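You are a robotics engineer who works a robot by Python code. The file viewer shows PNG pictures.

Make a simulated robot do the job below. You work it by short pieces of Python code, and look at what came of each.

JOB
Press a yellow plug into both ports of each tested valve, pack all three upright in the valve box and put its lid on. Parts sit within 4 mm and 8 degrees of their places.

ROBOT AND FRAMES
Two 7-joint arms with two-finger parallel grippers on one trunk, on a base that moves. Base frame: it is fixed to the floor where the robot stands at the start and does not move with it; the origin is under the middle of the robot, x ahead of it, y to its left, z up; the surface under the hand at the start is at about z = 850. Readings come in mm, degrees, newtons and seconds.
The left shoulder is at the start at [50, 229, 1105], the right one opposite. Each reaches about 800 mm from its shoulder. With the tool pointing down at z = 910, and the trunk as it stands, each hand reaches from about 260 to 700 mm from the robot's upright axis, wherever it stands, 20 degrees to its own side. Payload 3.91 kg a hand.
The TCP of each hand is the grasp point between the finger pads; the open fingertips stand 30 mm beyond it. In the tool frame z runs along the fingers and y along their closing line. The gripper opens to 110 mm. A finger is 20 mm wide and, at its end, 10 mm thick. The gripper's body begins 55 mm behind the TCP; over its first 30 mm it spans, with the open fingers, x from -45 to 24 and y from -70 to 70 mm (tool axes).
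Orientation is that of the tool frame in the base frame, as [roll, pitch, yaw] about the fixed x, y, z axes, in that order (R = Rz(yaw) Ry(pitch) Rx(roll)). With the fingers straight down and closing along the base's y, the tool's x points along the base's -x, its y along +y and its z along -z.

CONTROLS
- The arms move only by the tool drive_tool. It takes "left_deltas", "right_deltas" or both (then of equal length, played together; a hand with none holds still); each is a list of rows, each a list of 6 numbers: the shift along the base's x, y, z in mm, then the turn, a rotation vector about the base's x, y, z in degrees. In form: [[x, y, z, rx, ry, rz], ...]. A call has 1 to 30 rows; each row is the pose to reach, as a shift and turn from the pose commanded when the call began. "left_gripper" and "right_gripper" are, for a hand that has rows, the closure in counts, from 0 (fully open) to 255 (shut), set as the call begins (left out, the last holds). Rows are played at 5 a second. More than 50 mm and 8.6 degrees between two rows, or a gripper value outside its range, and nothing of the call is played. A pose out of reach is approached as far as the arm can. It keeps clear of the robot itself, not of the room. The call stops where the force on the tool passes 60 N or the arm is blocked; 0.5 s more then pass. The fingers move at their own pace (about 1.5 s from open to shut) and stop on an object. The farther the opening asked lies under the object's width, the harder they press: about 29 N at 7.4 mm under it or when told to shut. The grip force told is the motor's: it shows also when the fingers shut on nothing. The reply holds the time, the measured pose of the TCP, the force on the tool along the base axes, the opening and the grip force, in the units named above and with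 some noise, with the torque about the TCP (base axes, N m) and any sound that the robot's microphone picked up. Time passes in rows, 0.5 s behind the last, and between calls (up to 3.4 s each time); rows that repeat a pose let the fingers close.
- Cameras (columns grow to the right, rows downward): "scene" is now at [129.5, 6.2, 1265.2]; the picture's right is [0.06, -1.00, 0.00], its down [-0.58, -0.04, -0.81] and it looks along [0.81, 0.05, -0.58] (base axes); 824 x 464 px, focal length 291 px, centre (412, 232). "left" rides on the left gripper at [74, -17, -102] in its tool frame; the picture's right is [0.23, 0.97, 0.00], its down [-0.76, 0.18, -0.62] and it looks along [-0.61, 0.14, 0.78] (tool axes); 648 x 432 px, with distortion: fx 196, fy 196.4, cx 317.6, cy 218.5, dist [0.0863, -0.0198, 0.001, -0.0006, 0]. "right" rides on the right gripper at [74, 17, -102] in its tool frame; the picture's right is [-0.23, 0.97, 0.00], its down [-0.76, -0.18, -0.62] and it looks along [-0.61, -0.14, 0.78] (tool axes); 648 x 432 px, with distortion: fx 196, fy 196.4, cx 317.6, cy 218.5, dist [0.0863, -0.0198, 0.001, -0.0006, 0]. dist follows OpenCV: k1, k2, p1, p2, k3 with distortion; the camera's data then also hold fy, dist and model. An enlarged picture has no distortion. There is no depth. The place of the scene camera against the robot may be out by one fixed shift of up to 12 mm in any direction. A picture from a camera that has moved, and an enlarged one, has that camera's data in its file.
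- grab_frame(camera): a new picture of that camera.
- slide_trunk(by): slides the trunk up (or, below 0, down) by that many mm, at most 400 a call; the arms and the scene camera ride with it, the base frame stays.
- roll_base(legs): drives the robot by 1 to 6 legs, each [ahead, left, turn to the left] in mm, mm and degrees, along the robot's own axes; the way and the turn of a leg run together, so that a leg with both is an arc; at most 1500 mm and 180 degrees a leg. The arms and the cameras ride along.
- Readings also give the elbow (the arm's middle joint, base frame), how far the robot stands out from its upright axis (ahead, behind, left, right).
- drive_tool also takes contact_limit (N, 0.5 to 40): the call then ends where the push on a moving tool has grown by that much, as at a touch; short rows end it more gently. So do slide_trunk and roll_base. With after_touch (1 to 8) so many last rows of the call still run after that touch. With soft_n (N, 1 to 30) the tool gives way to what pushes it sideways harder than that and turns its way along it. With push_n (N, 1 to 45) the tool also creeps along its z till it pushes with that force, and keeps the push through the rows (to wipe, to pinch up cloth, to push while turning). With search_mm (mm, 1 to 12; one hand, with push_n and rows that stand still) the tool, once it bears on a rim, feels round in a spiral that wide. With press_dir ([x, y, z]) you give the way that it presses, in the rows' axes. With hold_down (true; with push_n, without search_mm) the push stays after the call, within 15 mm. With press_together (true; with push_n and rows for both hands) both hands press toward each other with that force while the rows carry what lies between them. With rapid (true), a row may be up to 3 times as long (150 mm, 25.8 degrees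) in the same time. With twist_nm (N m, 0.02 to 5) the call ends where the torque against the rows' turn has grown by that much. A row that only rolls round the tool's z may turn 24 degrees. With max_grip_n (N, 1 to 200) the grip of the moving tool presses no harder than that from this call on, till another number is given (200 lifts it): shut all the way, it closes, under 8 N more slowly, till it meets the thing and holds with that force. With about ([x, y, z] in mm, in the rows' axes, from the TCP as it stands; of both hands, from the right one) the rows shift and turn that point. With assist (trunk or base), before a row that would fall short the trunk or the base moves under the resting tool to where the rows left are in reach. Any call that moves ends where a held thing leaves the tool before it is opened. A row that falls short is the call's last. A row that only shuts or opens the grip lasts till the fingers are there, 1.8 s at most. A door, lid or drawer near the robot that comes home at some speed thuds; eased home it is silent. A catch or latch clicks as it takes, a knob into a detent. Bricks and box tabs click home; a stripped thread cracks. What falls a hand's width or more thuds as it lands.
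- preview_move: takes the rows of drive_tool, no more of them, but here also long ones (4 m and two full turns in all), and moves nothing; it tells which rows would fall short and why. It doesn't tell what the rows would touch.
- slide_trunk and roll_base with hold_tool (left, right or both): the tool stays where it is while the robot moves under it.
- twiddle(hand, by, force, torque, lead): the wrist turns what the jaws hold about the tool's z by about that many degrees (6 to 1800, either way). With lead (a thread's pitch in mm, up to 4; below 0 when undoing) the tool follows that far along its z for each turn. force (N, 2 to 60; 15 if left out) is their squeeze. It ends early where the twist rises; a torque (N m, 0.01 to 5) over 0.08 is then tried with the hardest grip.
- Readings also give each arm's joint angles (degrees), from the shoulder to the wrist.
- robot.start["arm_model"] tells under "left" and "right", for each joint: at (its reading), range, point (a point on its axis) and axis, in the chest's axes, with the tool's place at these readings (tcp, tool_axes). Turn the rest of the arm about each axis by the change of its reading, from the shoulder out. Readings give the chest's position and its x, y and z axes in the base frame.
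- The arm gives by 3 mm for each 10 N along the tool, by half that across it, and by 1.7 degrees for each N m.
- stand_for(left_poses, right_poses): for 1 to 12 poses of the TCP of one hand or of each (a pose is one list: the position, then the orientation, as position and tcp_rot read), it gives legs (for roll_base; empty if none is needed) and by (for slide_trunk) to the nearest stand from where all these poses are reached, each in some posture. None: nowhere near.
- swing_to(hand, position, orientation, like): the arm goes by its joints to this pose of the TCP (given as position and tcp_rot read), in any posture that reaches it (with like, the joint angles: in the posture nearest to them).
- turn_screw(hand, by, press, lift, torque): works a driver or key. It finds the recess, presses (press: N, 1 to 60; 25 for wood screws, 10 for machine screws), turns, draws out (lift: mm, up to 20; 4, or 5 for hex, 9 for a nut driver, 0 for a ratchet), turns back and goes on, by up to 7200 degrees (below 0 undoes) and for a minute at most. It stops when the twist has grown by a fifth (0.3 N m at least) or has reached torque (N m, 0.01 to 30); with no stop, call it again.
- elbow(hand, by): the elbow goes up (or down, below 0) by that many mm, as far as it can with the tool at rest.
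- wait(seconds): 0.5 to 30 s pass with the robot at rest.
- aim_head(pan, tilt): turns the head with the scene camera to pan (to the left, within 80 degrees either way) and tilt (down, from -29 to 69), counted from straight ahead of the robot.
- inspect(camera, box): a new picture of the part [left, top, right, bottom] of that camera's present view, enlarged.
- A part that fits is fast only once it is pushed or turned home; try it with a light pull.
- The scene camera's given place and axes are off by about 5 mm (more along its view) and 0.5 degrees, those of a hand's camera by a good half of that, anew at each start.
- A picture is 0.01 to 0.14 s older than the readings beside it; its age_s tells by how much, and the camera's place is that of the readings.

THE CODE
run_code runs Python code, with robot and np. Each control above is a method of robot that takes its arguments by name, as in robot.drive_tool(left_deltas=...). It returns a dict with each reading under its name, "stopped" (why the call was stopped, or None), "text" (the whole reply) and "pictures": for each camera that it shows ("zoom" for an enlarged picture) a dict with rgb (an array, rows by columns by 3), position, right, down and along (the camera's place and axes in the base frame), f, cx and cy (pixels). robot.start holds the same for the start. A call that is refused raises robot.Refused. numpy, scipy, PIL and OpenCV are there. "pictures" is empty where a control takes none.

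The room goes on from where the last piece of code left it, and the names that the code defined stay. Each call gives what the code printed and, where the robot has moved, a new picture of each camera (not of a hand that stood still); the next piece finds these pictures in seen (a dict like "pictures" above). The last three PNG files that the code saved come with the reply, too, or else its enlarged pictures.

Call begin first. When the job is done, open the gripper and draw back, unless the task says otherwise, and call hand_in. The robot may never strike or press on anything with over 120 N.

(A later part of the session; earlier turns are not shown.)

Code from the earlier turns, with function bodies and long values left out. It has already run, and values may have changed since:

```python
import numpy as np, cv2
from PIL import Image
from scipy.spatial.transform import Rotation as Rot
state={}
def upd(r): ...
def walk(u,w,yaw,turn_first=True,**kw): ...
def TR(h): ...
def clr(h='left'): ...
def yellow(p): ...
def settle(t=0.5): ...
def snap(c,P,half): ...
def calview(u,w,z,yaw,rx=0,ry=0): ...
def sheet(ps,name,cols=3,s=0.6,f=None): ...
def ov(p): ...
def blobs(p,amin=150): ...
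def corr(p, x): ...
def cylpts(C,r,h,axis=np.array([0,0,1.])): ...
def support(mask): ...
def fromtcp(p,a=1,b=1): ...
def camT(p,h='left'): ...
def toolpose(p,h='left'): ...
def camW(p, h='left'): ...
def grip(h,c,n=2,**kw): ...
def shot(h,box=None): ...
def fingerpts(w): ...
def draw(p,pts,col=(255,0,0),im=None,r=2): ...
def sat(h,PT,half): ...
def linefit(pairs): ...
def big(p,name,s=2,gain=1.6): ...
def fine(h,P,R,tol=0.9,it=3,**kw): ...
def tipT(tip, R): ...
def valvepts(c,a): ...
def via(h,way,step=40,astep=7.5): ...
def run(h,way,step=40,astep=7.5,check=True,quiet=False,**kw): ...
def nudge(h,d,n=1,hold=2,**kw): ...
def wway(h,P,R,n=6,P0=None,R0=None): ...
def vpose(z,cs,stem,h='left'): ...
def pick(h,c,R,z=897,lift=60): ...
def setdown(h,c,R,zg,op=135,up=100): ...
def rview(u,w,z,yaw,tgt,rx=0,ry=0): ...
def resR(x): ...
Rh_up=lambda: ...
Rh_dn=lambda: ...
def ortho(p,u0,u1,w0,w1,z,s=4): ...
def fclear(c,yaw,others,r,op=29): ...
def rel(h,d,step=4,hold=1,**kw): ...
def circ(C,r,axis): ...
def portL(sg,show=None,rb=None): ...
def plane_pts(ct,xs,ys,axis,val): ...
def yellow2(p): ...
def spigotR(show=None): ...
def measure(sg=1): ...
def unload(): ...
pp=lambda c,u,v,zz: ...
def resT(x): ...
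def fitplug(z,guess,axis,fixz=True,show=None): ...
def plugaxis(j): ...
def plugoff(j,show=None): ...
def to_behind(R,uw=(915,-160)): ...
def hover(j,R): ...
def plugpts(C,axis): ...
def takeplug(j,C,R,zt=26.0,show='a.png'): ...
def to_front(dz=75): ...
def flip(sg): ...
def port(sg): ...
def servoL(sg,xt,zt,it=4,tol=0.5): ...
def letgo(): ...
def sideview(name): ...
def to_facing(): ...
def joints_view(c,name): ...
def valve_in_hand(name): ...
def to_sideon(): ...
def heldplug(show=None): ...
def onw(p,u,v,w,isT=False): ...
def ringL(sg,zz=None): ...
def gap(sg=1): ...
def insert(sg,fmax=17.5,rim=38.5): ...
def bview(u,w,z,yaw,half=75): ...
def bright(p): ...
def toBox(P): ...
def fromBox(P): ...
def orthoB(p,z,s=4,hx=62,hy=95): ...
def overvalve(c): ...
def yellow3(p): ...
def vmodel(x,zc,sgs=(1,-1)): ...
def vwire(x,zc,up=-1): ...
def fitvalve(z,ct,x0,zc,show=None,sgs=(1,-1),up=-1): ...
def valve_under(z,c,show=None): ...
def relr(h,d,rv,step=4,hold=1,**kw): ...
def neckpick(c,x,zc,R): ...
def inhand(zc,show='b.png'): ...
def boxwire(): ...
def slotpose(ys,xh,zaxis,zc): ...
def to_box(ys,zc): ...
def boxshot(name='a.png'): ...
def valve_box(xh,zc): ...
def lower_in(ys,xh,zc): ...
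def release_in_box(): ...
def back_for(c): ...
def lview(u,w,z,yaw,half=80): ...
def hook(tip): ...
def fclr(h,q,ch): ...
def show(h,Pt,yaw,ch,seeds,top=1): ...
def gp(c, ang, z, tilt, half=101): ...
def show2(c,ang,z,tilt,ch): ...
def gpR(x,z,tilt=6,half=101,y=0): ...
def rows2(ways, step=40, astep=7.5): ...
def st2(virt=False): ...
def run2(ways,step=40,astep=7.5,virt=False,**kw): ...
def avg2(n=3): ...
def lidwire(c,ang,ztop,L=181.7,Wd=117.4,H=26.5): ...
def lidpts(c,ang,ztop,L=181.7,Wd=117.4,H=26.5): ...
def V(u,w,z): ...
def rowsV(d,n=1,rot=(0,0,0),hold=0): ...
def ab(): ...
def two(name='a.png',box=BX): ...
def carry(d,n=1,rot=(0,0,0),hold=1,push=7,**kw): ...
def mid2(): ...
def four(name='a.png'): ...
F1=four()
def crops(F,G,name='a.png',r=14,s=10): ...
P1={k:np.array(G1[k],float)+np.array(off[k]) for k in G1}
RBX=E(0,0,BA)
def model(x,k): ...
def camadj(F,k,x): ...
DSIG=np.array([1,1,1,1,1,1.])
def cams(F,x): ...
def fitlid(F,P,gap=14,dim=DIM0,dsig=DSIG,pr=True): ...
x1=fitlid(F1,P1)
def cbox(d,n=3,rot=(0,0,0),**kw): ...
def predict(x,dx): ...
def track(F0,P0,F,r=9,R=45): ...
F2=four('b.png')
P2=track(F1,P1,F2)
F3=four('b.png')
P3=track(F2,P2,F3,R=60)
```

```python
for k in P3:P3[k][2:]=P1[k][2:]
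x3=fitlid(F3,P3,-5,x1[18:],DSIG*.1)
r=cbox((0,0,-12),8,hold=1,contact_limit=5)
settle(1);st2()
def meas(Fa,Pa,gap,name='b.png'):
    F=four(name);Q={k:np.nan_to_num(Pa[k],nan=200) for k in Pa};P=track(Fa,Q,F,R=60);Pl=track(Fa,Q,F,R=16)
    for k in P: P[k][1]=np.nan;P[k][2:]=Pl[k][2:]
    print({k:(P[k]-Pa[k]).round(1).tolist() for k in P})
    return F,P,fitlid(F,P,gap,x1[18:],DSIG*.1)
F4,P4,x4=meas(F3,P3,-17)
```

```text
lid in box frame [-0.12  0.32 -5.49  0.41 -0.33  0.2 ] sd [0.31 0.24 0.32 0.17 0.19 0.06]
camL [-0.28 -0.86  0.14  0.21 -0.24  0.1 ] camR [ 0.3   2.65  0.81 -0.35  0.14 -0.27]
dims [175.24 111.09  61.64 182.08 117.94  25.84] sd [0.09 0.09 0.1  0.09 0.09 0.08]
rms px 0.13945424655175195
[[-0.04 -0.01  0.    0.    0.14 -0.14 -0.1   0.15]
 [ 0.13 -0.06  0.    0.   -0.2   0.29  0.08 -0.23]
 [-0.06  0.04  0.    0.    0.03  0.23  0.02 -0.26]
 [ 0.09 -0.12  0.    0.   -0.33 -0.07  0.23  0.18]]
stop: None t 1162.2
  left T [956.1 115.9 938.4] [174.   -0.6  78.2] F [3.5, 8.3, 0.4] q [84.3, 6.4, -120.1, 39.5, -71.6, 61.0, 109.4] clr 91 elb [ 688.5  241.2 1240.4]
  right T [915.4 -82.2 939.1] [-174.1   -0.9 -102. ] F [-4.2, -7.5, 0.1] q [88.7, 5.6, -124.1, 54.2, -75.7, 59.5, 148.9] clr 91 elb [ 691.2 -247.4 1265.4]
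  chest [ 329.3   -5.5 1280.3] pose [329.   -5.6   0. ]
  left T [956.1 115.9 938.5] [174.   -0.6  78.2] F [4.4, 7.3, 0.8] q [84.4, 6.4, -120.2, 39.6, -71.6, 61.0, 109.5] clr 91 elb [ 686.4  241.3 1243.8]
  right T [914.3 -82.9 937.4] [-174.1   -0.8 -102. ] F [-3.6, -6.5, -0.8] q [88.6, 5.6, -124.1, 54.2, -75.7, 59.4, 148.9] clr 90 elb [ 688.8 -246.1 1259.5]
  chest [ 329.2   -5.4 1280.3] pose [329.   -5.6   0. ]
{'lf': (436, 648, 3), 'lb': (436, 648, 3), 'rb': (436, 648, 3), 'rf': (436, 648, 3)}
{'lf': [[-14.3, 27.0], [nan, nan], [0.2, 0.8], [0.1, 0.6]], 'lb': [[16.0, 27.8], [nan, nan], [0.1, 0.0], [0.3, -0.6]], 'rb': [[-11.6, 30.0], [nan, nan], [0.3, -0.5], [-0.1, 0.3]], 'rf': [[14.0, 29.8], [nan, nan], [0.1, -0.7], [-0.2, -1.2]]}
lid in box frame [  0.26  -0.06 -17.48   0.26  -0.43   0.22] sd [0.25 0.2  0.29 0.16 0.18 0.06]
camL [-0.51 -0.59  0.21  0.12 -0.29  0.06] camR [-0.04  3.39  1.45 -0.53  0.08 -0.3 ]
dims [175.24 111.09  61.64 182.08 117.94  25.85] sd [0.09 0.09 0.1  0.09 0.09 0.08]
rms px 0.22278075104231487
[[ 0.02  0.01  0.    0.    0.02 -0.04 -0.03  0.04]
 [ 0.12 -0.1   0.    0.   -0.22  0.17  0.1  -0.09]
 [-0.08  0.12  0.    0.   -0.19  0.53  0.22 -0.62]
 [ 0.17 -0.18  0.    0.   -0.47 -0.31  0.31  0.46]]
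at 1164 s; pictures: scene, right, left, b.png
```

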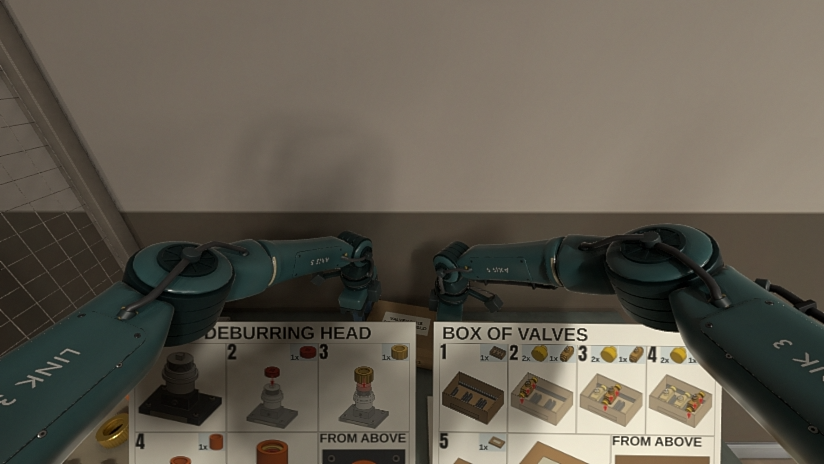

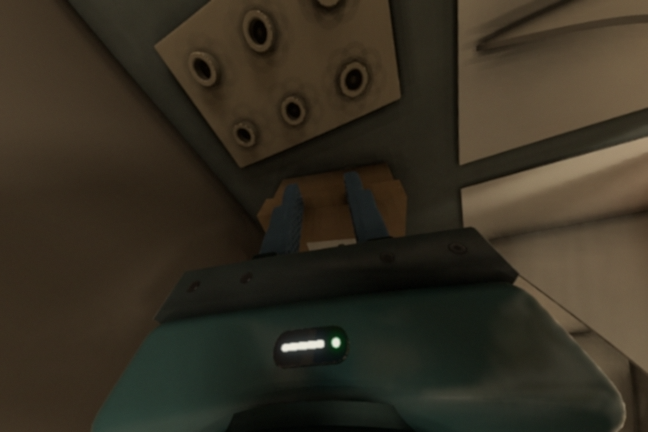

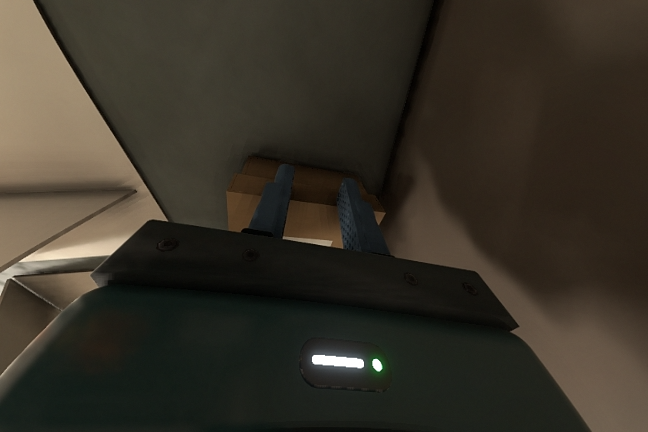

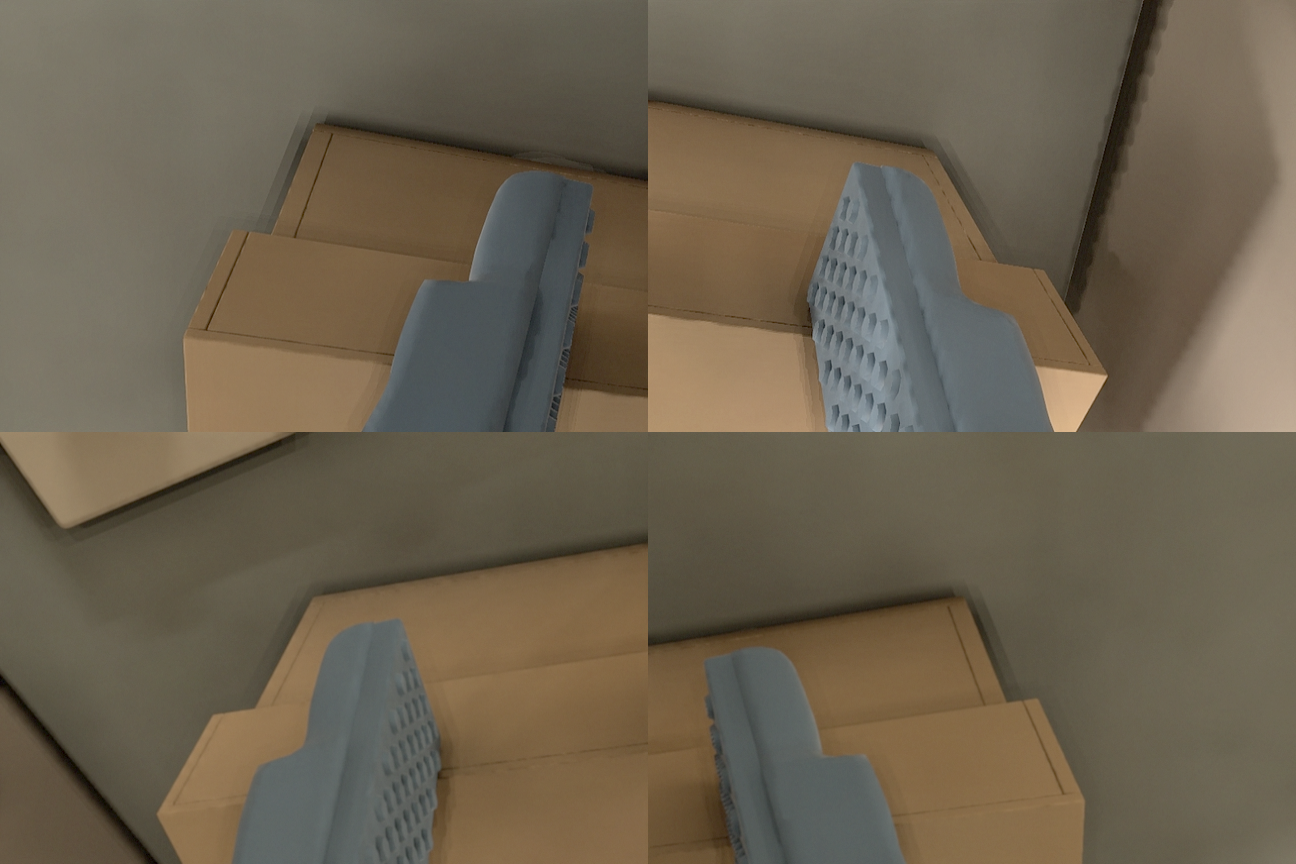

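```python
r=cbox((0,0,-9),12,hold=1,contact_limit=4)
settle(1);st2()
F5,P5,x5=meas(F4,P4,-23)
print([l for l in r['text'].split('\n') if 'sound' in l.lower() or 'click' in l.lower()])
```

```text
stop: stopped in row 11 (right hand): the force on the tool changed by as much as was asked; the commanded pose now lies on the row's line, as far along as the tool got t 1166.2
  left T [957.7 115.7 932.7] [174.   -0.7  78.2] F [0.3, 0.5, 0.3] q [83.5, 5.9, -120.2, 38.2, -71.6, 60.7, 108.8] clr 86 elb [ 687.2  241.  1234.1]
  right T [915.9 -83.1 931.7] [-174.1   -0.9 -102. ] F [-0.5, 0.3, 0.4] q [87.8, 5.2, -124.3, 53.3, -75.9, 59.1, 148.6] clr 86 elb [ 689.3 -246.8 1256.3]
  chest [ 329.2   -5.4 1280.2] pose [329.   -5.6   0. ]
  left T [957.6 115.8 932.6] [174.   -0.5  78.2] F [0.1, 0.4, 0.2] q [83.4, 5.9, -120.1, 38.2, -71.6, 60.7, 108.8] clr 86 elb [ 688.3  239.6 1236.5]
  right T [916.  -83.2 931.8] [-174.1   -0.8 -102. ] F [0.7, -1.6, 0.1] q [87.8, 5.2, -124.2, 53.3, -75.8, 59.0, 148.6] clr 86 elb [ 689.3 -246.8 1256.3]
  chest [ 329.2   -5.4 1280.3] pose [329.   -5.6   0. ]
{'lf': (436, 648, 3), 'lb': (436, 648, 3), 'rb': (436, 648, 3), 'rf': (436, 648, 3)}
{'lf': [[-8.2, 16.9], [nan, nan], [-2.2, -0.4], [-1.4, -1.5]], 'lb': [[7.7, 18.4], [nan, nan], [-4.3, -1.9], [-4.2, -3.7]], 'rb': [[-8.6, 16.0], [nan, nan], [1.1, 0.1], [1.0, -0.1]], 'rf': [[6.8, 14.5], [nan, nan], [0.7, 1.1], [-0.2, 1.4]]}
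lid in box frame [  0.36   0.13 -23.96   0.09  -0.05   0.25] sd [0.22 0.18 0.28 0.15 0.17 0.06]
camL [-0.8  -0.68 -0.2   0.2  -0.22  0.07] camR [ 0.27  3.83  0.8  -0.48  0.29 -0.33]
dims [175.26 111.11  61.64 182.07 117.93  25.8 ] sd [0.09 0.09 0.1  0.09 0.09 0.08]
rms px 0.22713144805565844
[[ 0.12  0.09  0.    0.    0.04 -0.14 -0.08  0.08]
 [-0.03 -0.06  0.    0.   -0.17 -0.11  0.11  0.13]
 [ 0.08  0.18  0.    0.   -0.21  0.34  0.17 -0.5 ]
 [ 0.06 -0.12  0.    0.   -0.51 -0.52  0.37  0.6 ]]
[]
at 1168 s; pictures: scene, right, left, b.png
```

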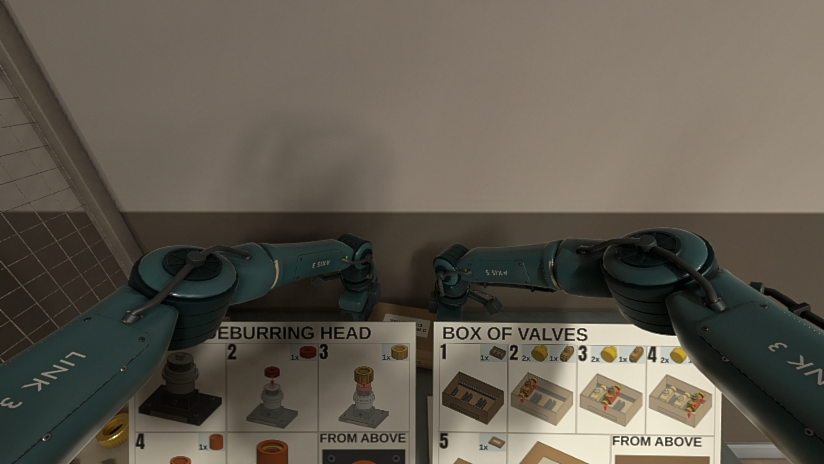

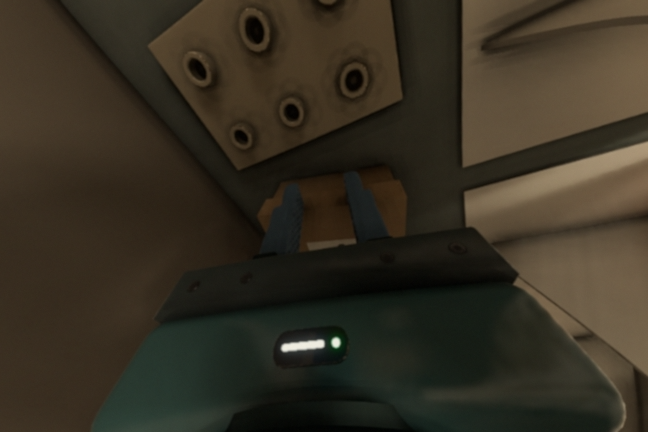

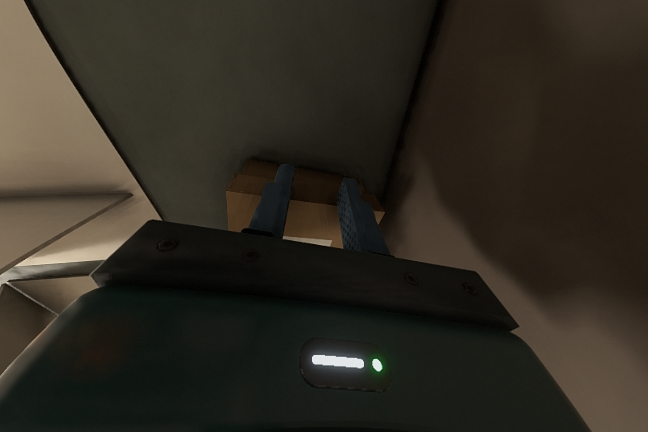

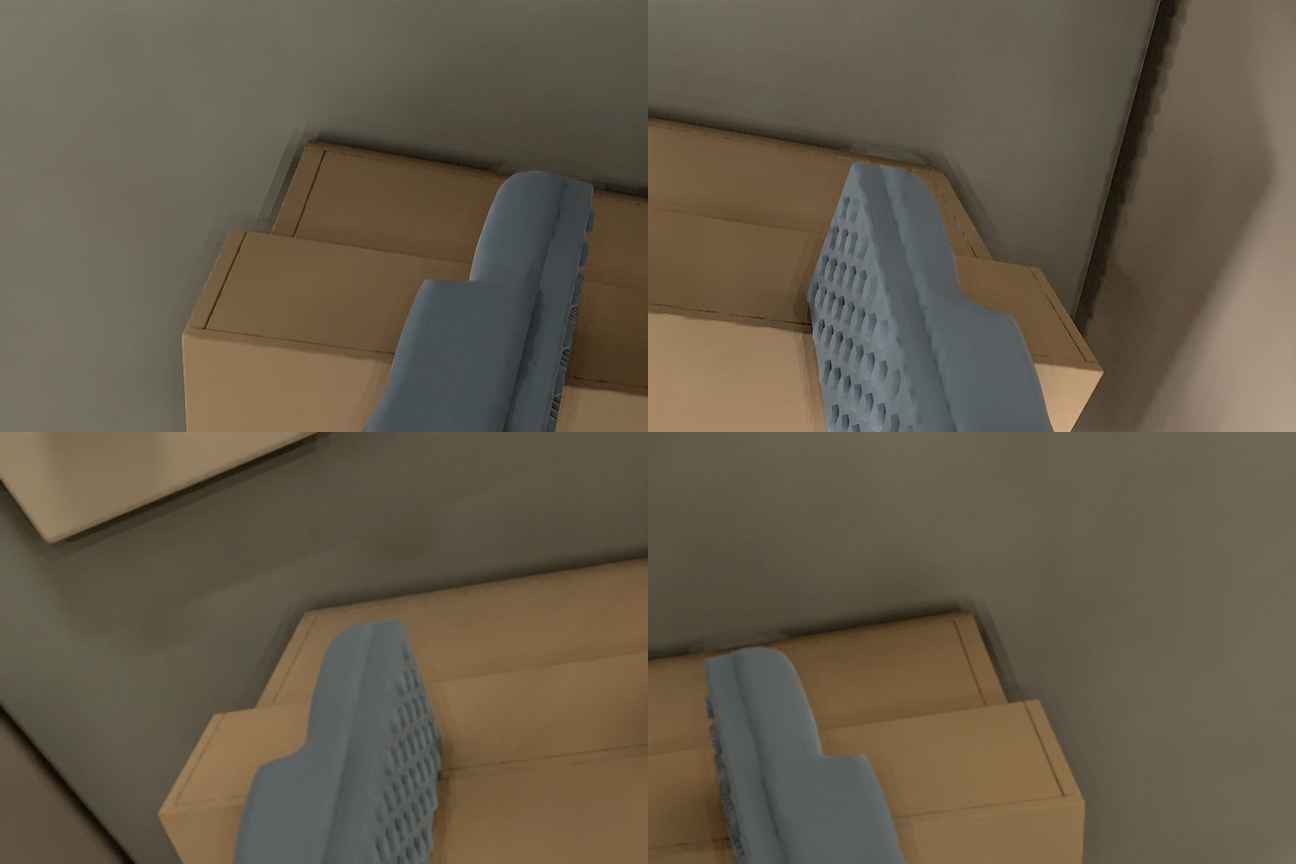

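```python
def sym(out,dz,n,hold=1,**kw):
    r=upd(robot.drive_tool(left_deltas=rowsV(RBX.apply([0,out,dz]),n,hold=hold),right_deltas=rowsV(RBX.apply([0,-out,dz]),n,hold=hold),**kw));print('stop:',r['stopped']);st2();return r
sym(9,0,3);sym(0,30,4);sym(-30,0,4)
r=sym(0,-19,16,hold=1,contact_limit=10)
settle(1);st2()
print([l for l in r['text'].split('\n') if 'sound' in l.lower() or 'click' in l.lower()])
```

```text
stop: None
  left T [960.5 124.  932.7] [174.   -0.5  78.1] F [0.8, -0.5, 0.3] q [83.0, 6.1, -119.8, 36.7, -71.3, 61.0, 107.1] clr 85 elb [ 684.7  236.7 1233.5]
  right T [912.6 -90.1 933.5] [-174.1   -0.8 -102. ] F [0.6, 0.6, -0.2] q [88.3, 6.7, -124.5, 55.2, -76.2, 58.5, 148.9] clr 86 elb [ 687.5 -251.6 1260.9]
  chest [ 329.2   -5.3 1280.3] pose [329.   -5.6   0. ]
stop: None
  left T [960.  126.3 963.3] [174.   -0.5  78.1] F [-0.7, 0.8, 0.2] q [87.3, 8.7, -119.6, 42.5, -71.4, 62.8, 109.6] clr 110 elb [ 687.4  253.2 1255.7]
  right T [913.1 -90.4 962.5] [-174.1   -0.8 -102. ] F [0.8, -0.3, -0.8] q [92.1, 8.3, -123.7, 59.0, -75.6, 60.6, 150.0] clr 108 elb [ 689.9 -261.5 1279.6]
  chest [ 329.3   -5.4 1280.3] pose [329.   -5.6   0. ]
stop: None
  left T [951.7  96.5 961.6] [174.   -0.6  78.1] F [-0.2, 0.2, -0.6] q [87.4, 6.0, -119.8, 43.4, -72.1, 62.6, 113.3] clr 108 elb [ 687.2  238.4 1255.3]
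  right T [918.8 -60.7 961. ] [-174.1   -0.8 -102. ] F [0.5, -0.6, -0.4] q [90.1, 2.9, -122.5, 52.1, -74.6, 62.5, 149.0] clr 106 elb [ 690.  -235.7 1271.2]
  chest [ 329.2   -5.3 1280.3] pose [329.   -5.6   0. ]
stop: None
  left T [953.3  96.  944.7] [174.1  -0.6  78.1] F [-0.6, -0.9, 2.9] q [84.8, 4.5, -119.7, 39.6, -72.1, 61.9, 111.5] clr 95 elb [ 687.8  230.  1243.8]
  right T [918.4 -62.  945.8] [-174.1   -0.5 -102. ] F [0.4, 0.4, 3.7] q [87.8, 2.3, -122.8, 50.0, -75.1, 61.3, 148.2] clr 94 elb [ 687.7 -230.8 1259.6]
  chest [ 328.3   -5.1 1281.2] pose [329.   -5.6   0. ]
  left T [953.3  96.  944.7] [174.1  -0.7  78.1] F [-0.2, 0.6, 2.7] q [84.8, 4.5, -119.7, 39.6, -72.1, 61.9, 111.5] clr 95 elb [ 687.8  230.  1243.8]
  right T [918.3 -62.1 945.8] [-174.1   -0.5 -102. ] F [-0.2, 0.8, 3.6] q [87.8, 2.3, -122.8, 49.9, -75.0, 61.3, 148.1] clr 94 elb [ 687.7 -230.8 1259.6]
  chest [ 328.3   -5.1 1281.2] pose [329.   -5.6   0. ]
[]
at 1176 s; pictures: scene, right, left
```

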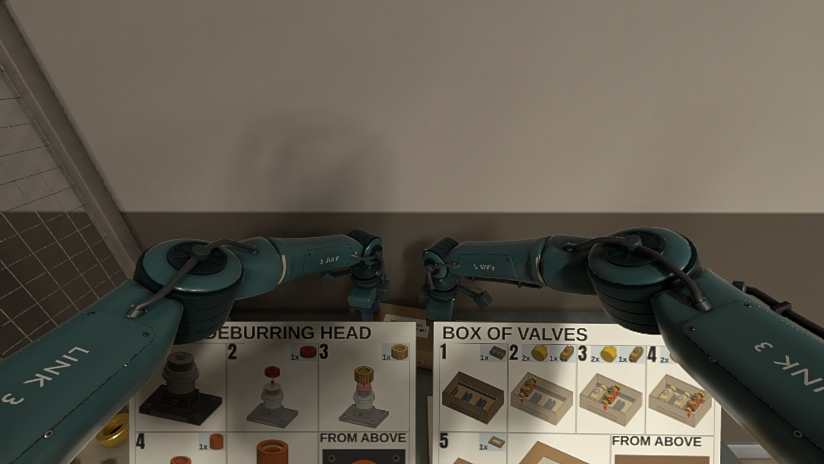

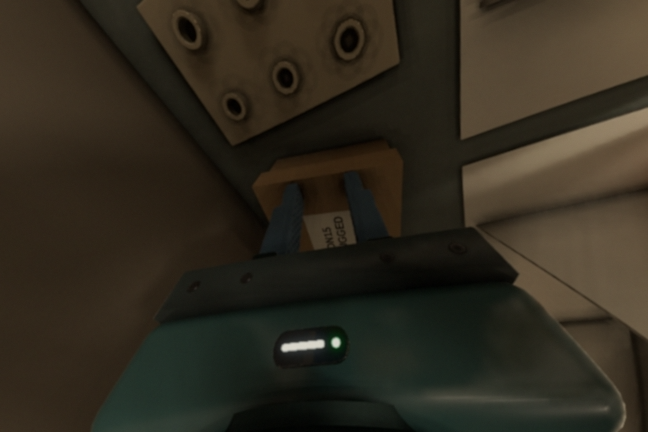

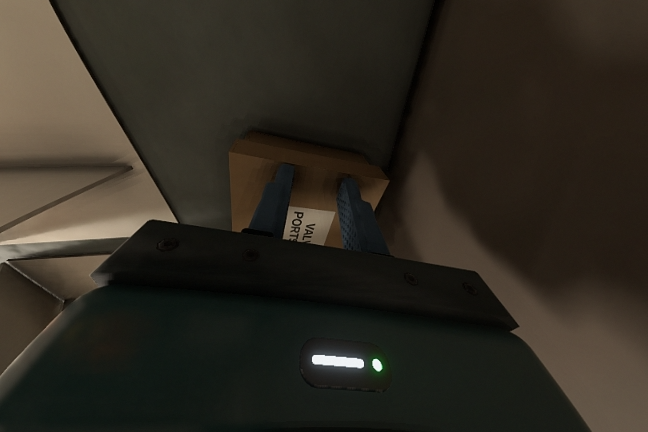

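```python
r=sym(0,-4,6,hold=3,contact_limit=14)
avg2(3);st2()
print([l for l in r['text'].split('\n') if 'sound' in l.lower() or 'click' in l.lower()])
sym(0,12,4);sym(25,60,4)
avg2(2)
zl,zr=two('a.png',[190,70,450,244])
```

```text
stop: None
  left T [953.1  96.  944.3] [174.   -0.7  78.2] F [0.6, 0.2, 7.7] q [84.6, 4.3, -119.6, 39.1, -72.1, 61.9, 111.3] clr 95 elb [ 687.7  229.2 1242.2]
  right T [918.5 -62.  945.3] [-174.3   -0.7 -102. ] F [-1.1, -1.0, 8.5] q [87.4, 2.0, -122.6, 48.9, -74.8, 61.6, 147.5] clr 93 elb [ 690.2 -228.6 1255.6]
  chest [ 328.    -5.6 1281.2] pose [329.   -5.6   0. ]
  left T [953.1  96.  944.3] [174.   -0.7  78.2] F [1.3, -0.2, 8.4] q [84.6, 4.3, -119.6, 39.1, -72.1, 61.9, 111.3] clr 95 elb [ 687.7  229.2 1242.2]
  right T [918.6 -62.  945.4] [-174.3   -0.7 -102. ] F [-0.6, -0.5, 9.1] q [87.5, 2.0, -122.6, 49.0, -74.8, 61.6, 147.4] clr 94 elb [ 690.2 -228.6 1255.6]
  chest [ 328.    -5.6 1281.2] pose [329.   -5.6   0. ]
[]
stop: None
  left T [953.8  95.5 950.8] [174.   -0.7  78.2] F [-0.8, -1.3, -0.6] q [85.7, 5.1, -119.6, 41.2, -72.3, 62.1, 112.4] clr 101 elb [ 688.7  233.9 1246.6]
  right T [920.5 -60.4 950.8] [-173.9   -0.8 -102.1] F [1.5, 0.1, 0.5] q [88.5, 2.2, -122.5, 50.1, -75.0, 61.9, 148.2] clr 100 elb [ 688.6 -226.8 1260.8]
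  chest [ 329.5   -5.1 1282.1] pose [329.   -5.6   0. ]
stop: None
  left T [ 959.   119.8 1010.6] [174.   -0.6  78.2] F [0.2, 0.0, -0.4] q [92.8, 10.5, -118.3, 47.8, -71.4, 66.4, 112.2] clr 147 elb [ 686.2  263.5 1286.4]
  right T [ 916.   -84.3 1013.1] [-174.    -0.8 -101.9] F [-0.5, -0.5, -0.6] q [97.0, 9.2, -121.2, 61.4, -74.2, 65.3, 150.2] clr 145 elb [ 687.6 -268.9 1307.7]
  chest [ 329.6   -5.1 1282.1] pose [329.   -5.6   0. ]
at 1184 s; pictures: scene, right, left, a.png
```

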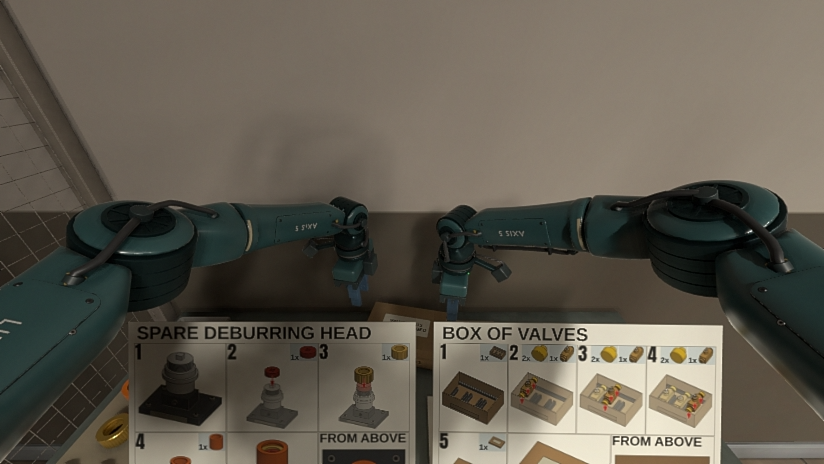

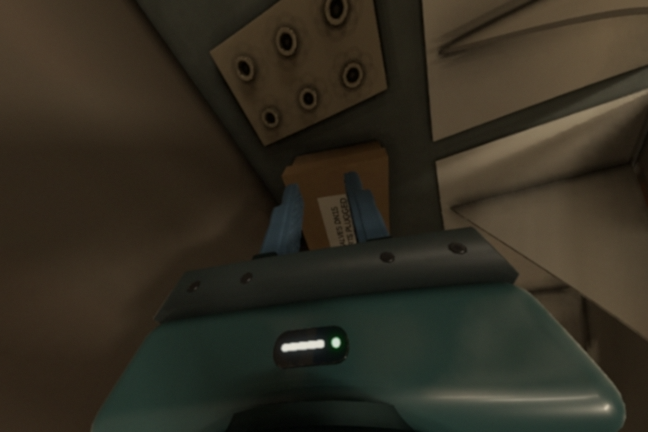

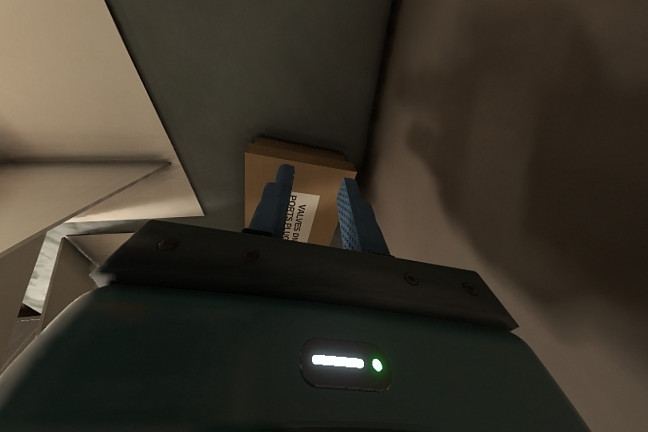

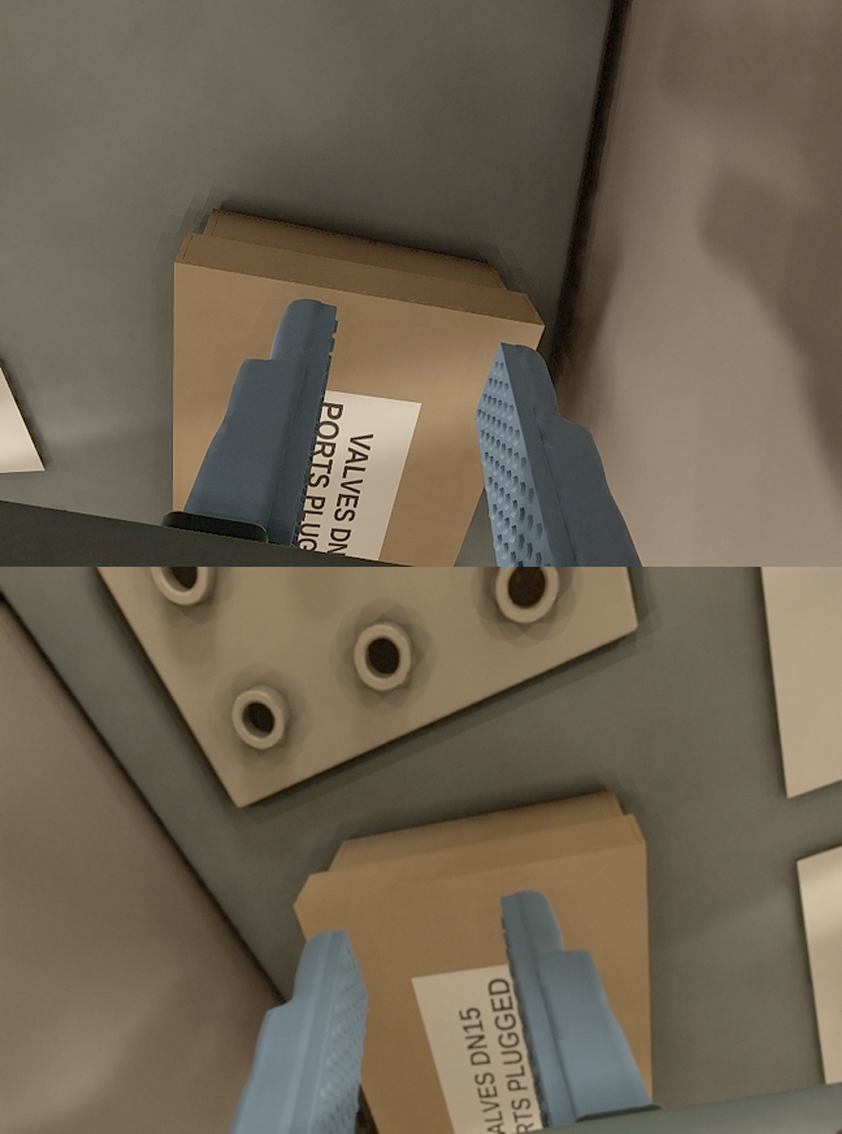

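```python
xs=x1.copy();xs[:6]=[0,0,-23.9,0,0,0];xs[6:18]=x4[6:18]
ims=[]
for z,h,ks,i in((zl,'left',('lf','lb'),6),(zr,'right',('rb','rf'),12)):
    c=dict(camW(z,h));Rd_=Rot.from_rotvec(xs[i+3:i+6],degrees=True);c['position']=c['position']+xs[i:i+3]
    for kk in('right','down','along'):c[kk]=Rd_.apply(c[kk])
    pts=np.vstack([model(xs,k)[[0,2,3]] for k in ks])
    ims.append(draw(c,pts,im=bright(z),r=1)[130:330,100:560])
Image.fromarray(cv2.resize(np.vstack(ims),None,fx=2.4,fy=2.4,interpolation=cv2.INTER_CUBIC)).save('a.png')
run2([gp((925,10),-6,1100,6,115),gp((895,0),0,1230,6,118)])
print(state['stands out'])
```

```text
stop: None
  left T [ 891.8  116.6 1231.5] [173.9   0.1  89.9] F [-0.2, -0.5, -0.3] q [119.9, 19.8, -114.7, 70.2, -63.4, 83.3, 133.7] clr 315 elb [ 642.4  307.8 1420.9]
  right T [ 894.8 -119.1 1229.4] [-173.8    0.3  -90. ] F [-0.4, 0.4, -0.5] q [118.3, 19.0, -112.6, 69.0, -65.0, 84.1, 134.7] clr 311 elb [ 646.6 -316.8 1417.2]
  chest [ 330.    -5.2 1282.2] pose [329.   -5.6   0. ]
[615.0, 295.0, 391.0, 385.0]
at 1186 s; pictures: scene, right, left, a.png
```

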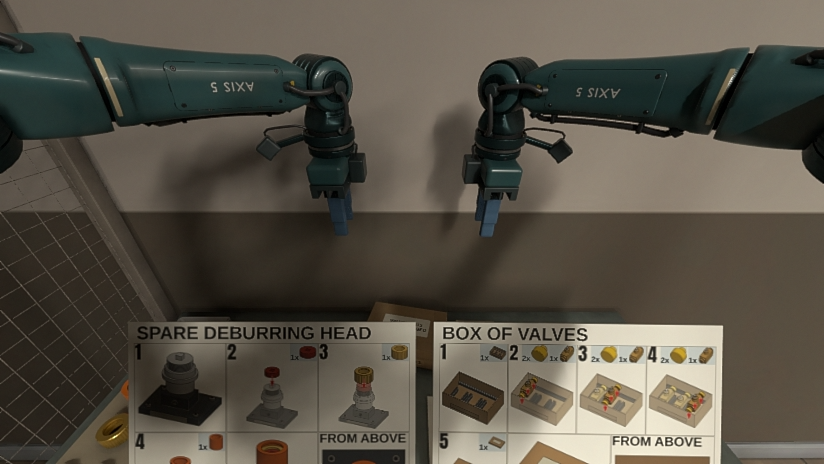

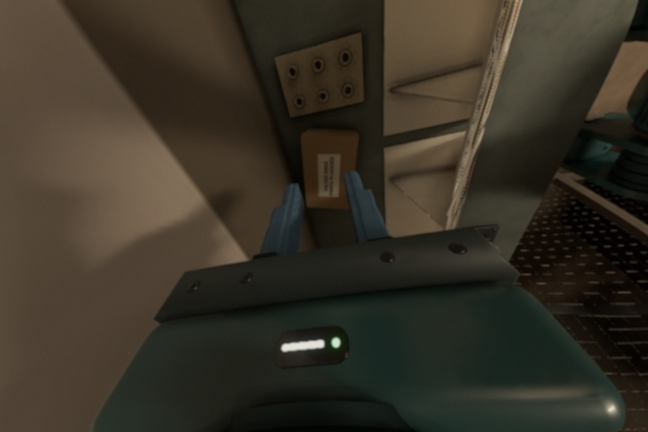

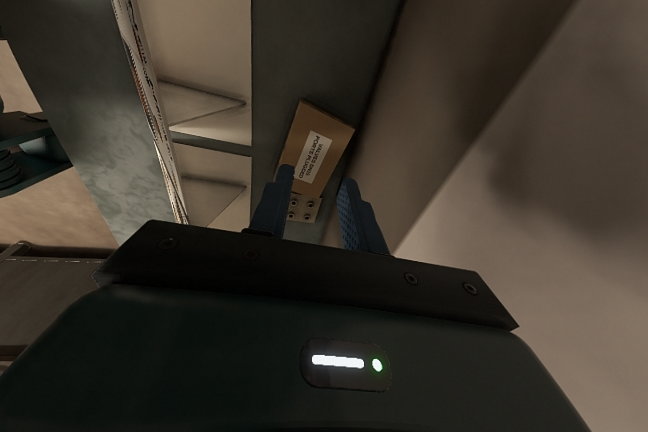

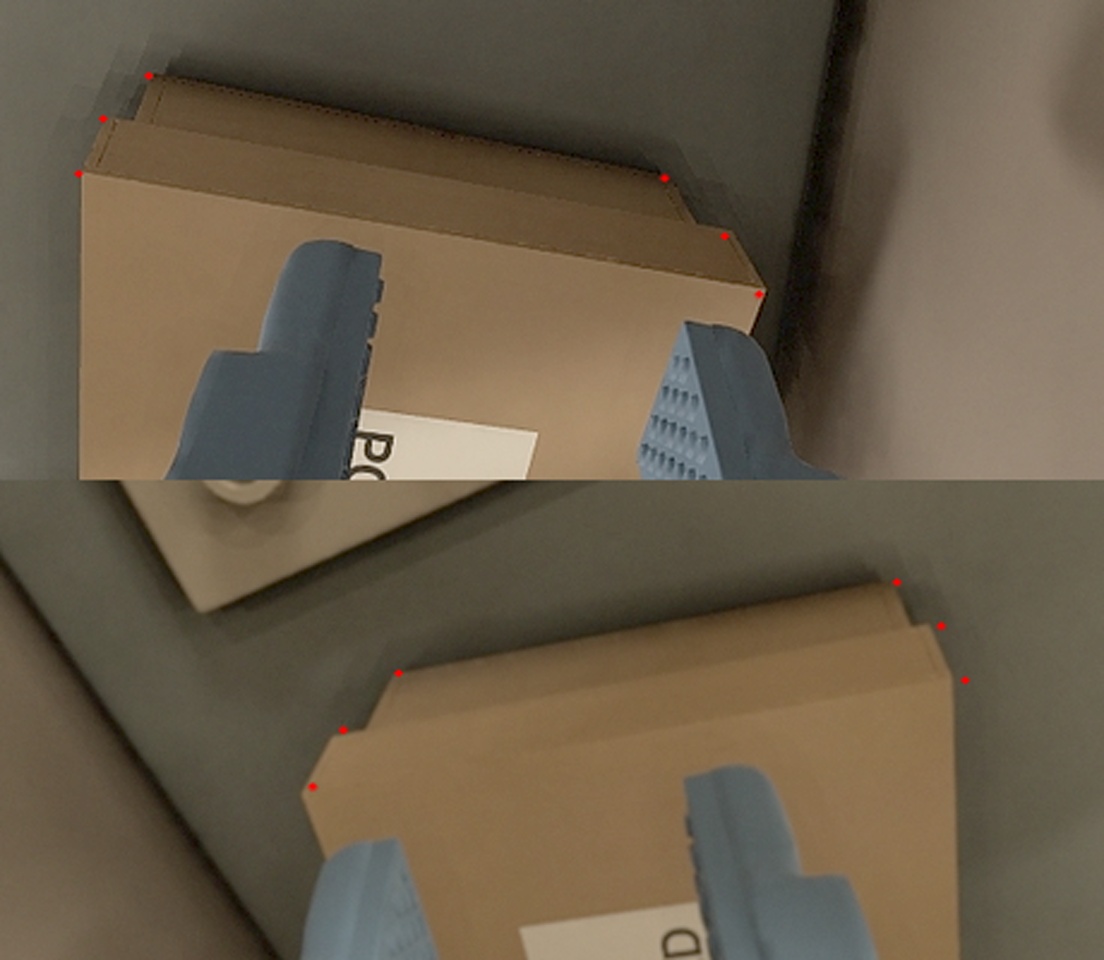

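```python
upd(robot.drive_tool(left_deltas=[[0]*6]*6,right_deltas=[[0]*6]*6,left_gripper=0,right_gripper=0))
fl=shot('left');Image.fromarray(ortho(dict(camW(fl),rgb=bright(fl)),840,1040,-130,160,914.5,s=3)).save('a.png')
walk(120,0,0);robot.aim_head(pan=0,tilt=36);settle(1);st2();print(state['left_width'],state['right_width'])
```

```text
walk stop: None pose [120.5   2.4   0. ] dt 2.0 chest [119.5, -29.2, 1281.1]
  left T [ 685.6  123.4 1232.1] [174.1   0.1  89.8] F [0.0, 0.3, -0.1] q [119.8, 19.7, -114.7, 69.9, -63.3, 83.5, 133.5] clr 324 elb [ 433.4  315.4 1420.9]
  right T [ 688.2 -114.2 1228.5] [-173.8    0.3  -90. ] F [-0.6, 0.4, -0.3] q [118.2, 19.0, -112.6, 69.0, -65.0, 84.1, 134.7] clr 321 elb [ 439.9 -311.5 1416.9]
  chest [ 123.1   -0.  1281.1] pose [120.    2.4   0. ]
110.1 110.3
at 1193 s; pictures: scene, right, left, a.png
```

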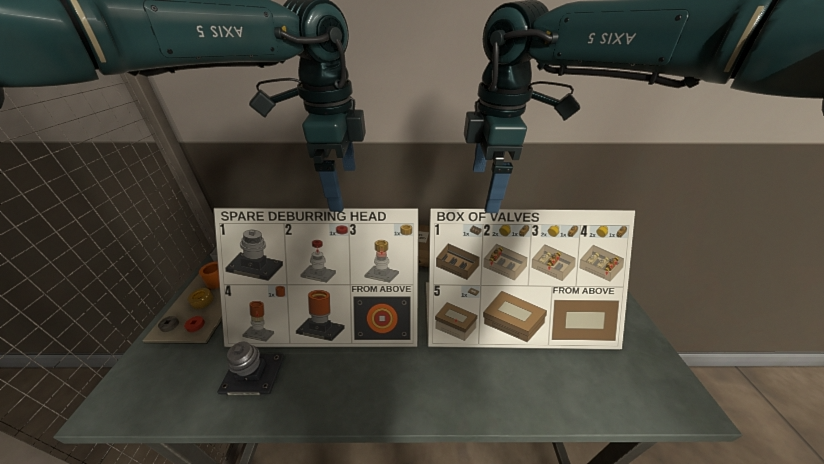

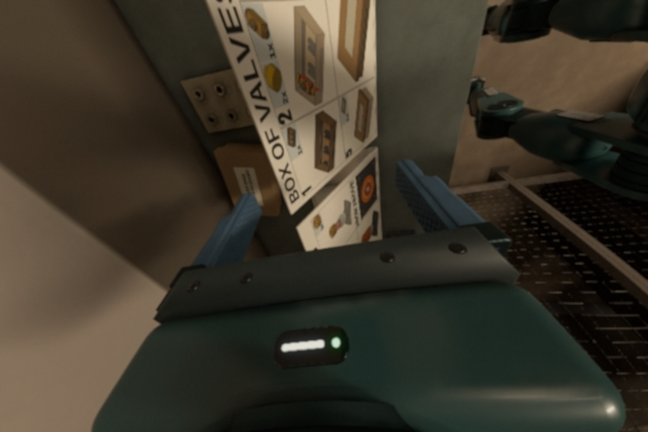

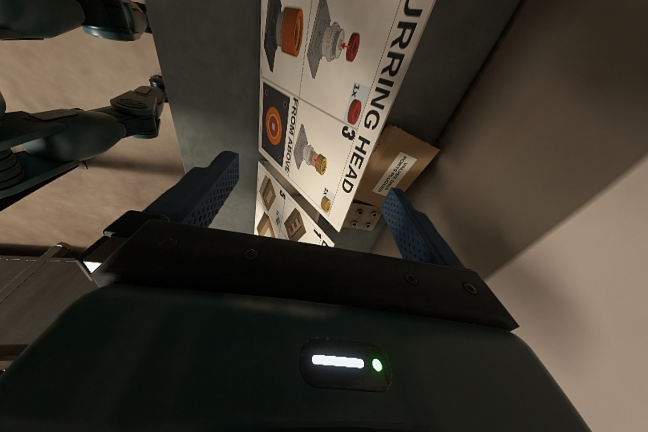

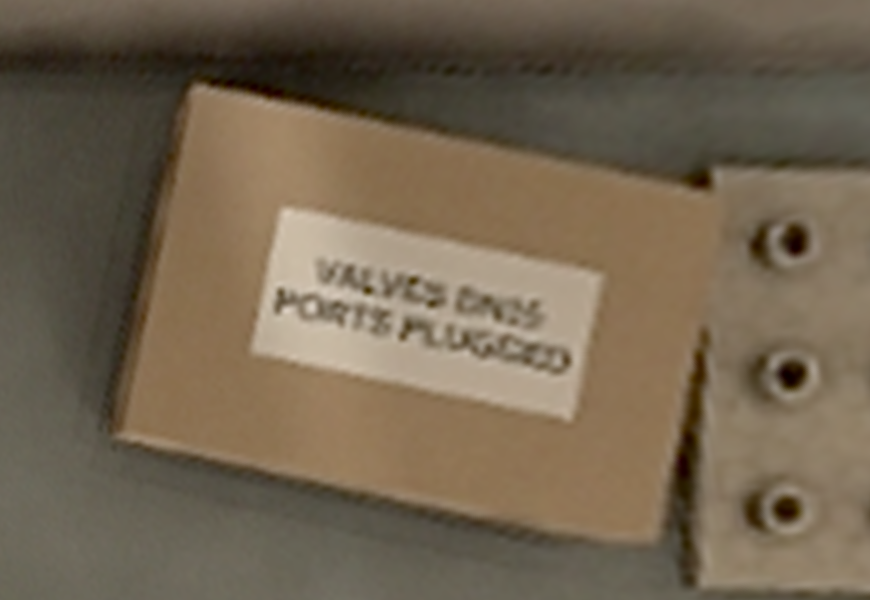

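Request:
hand_in()

```text
Handed in.
```

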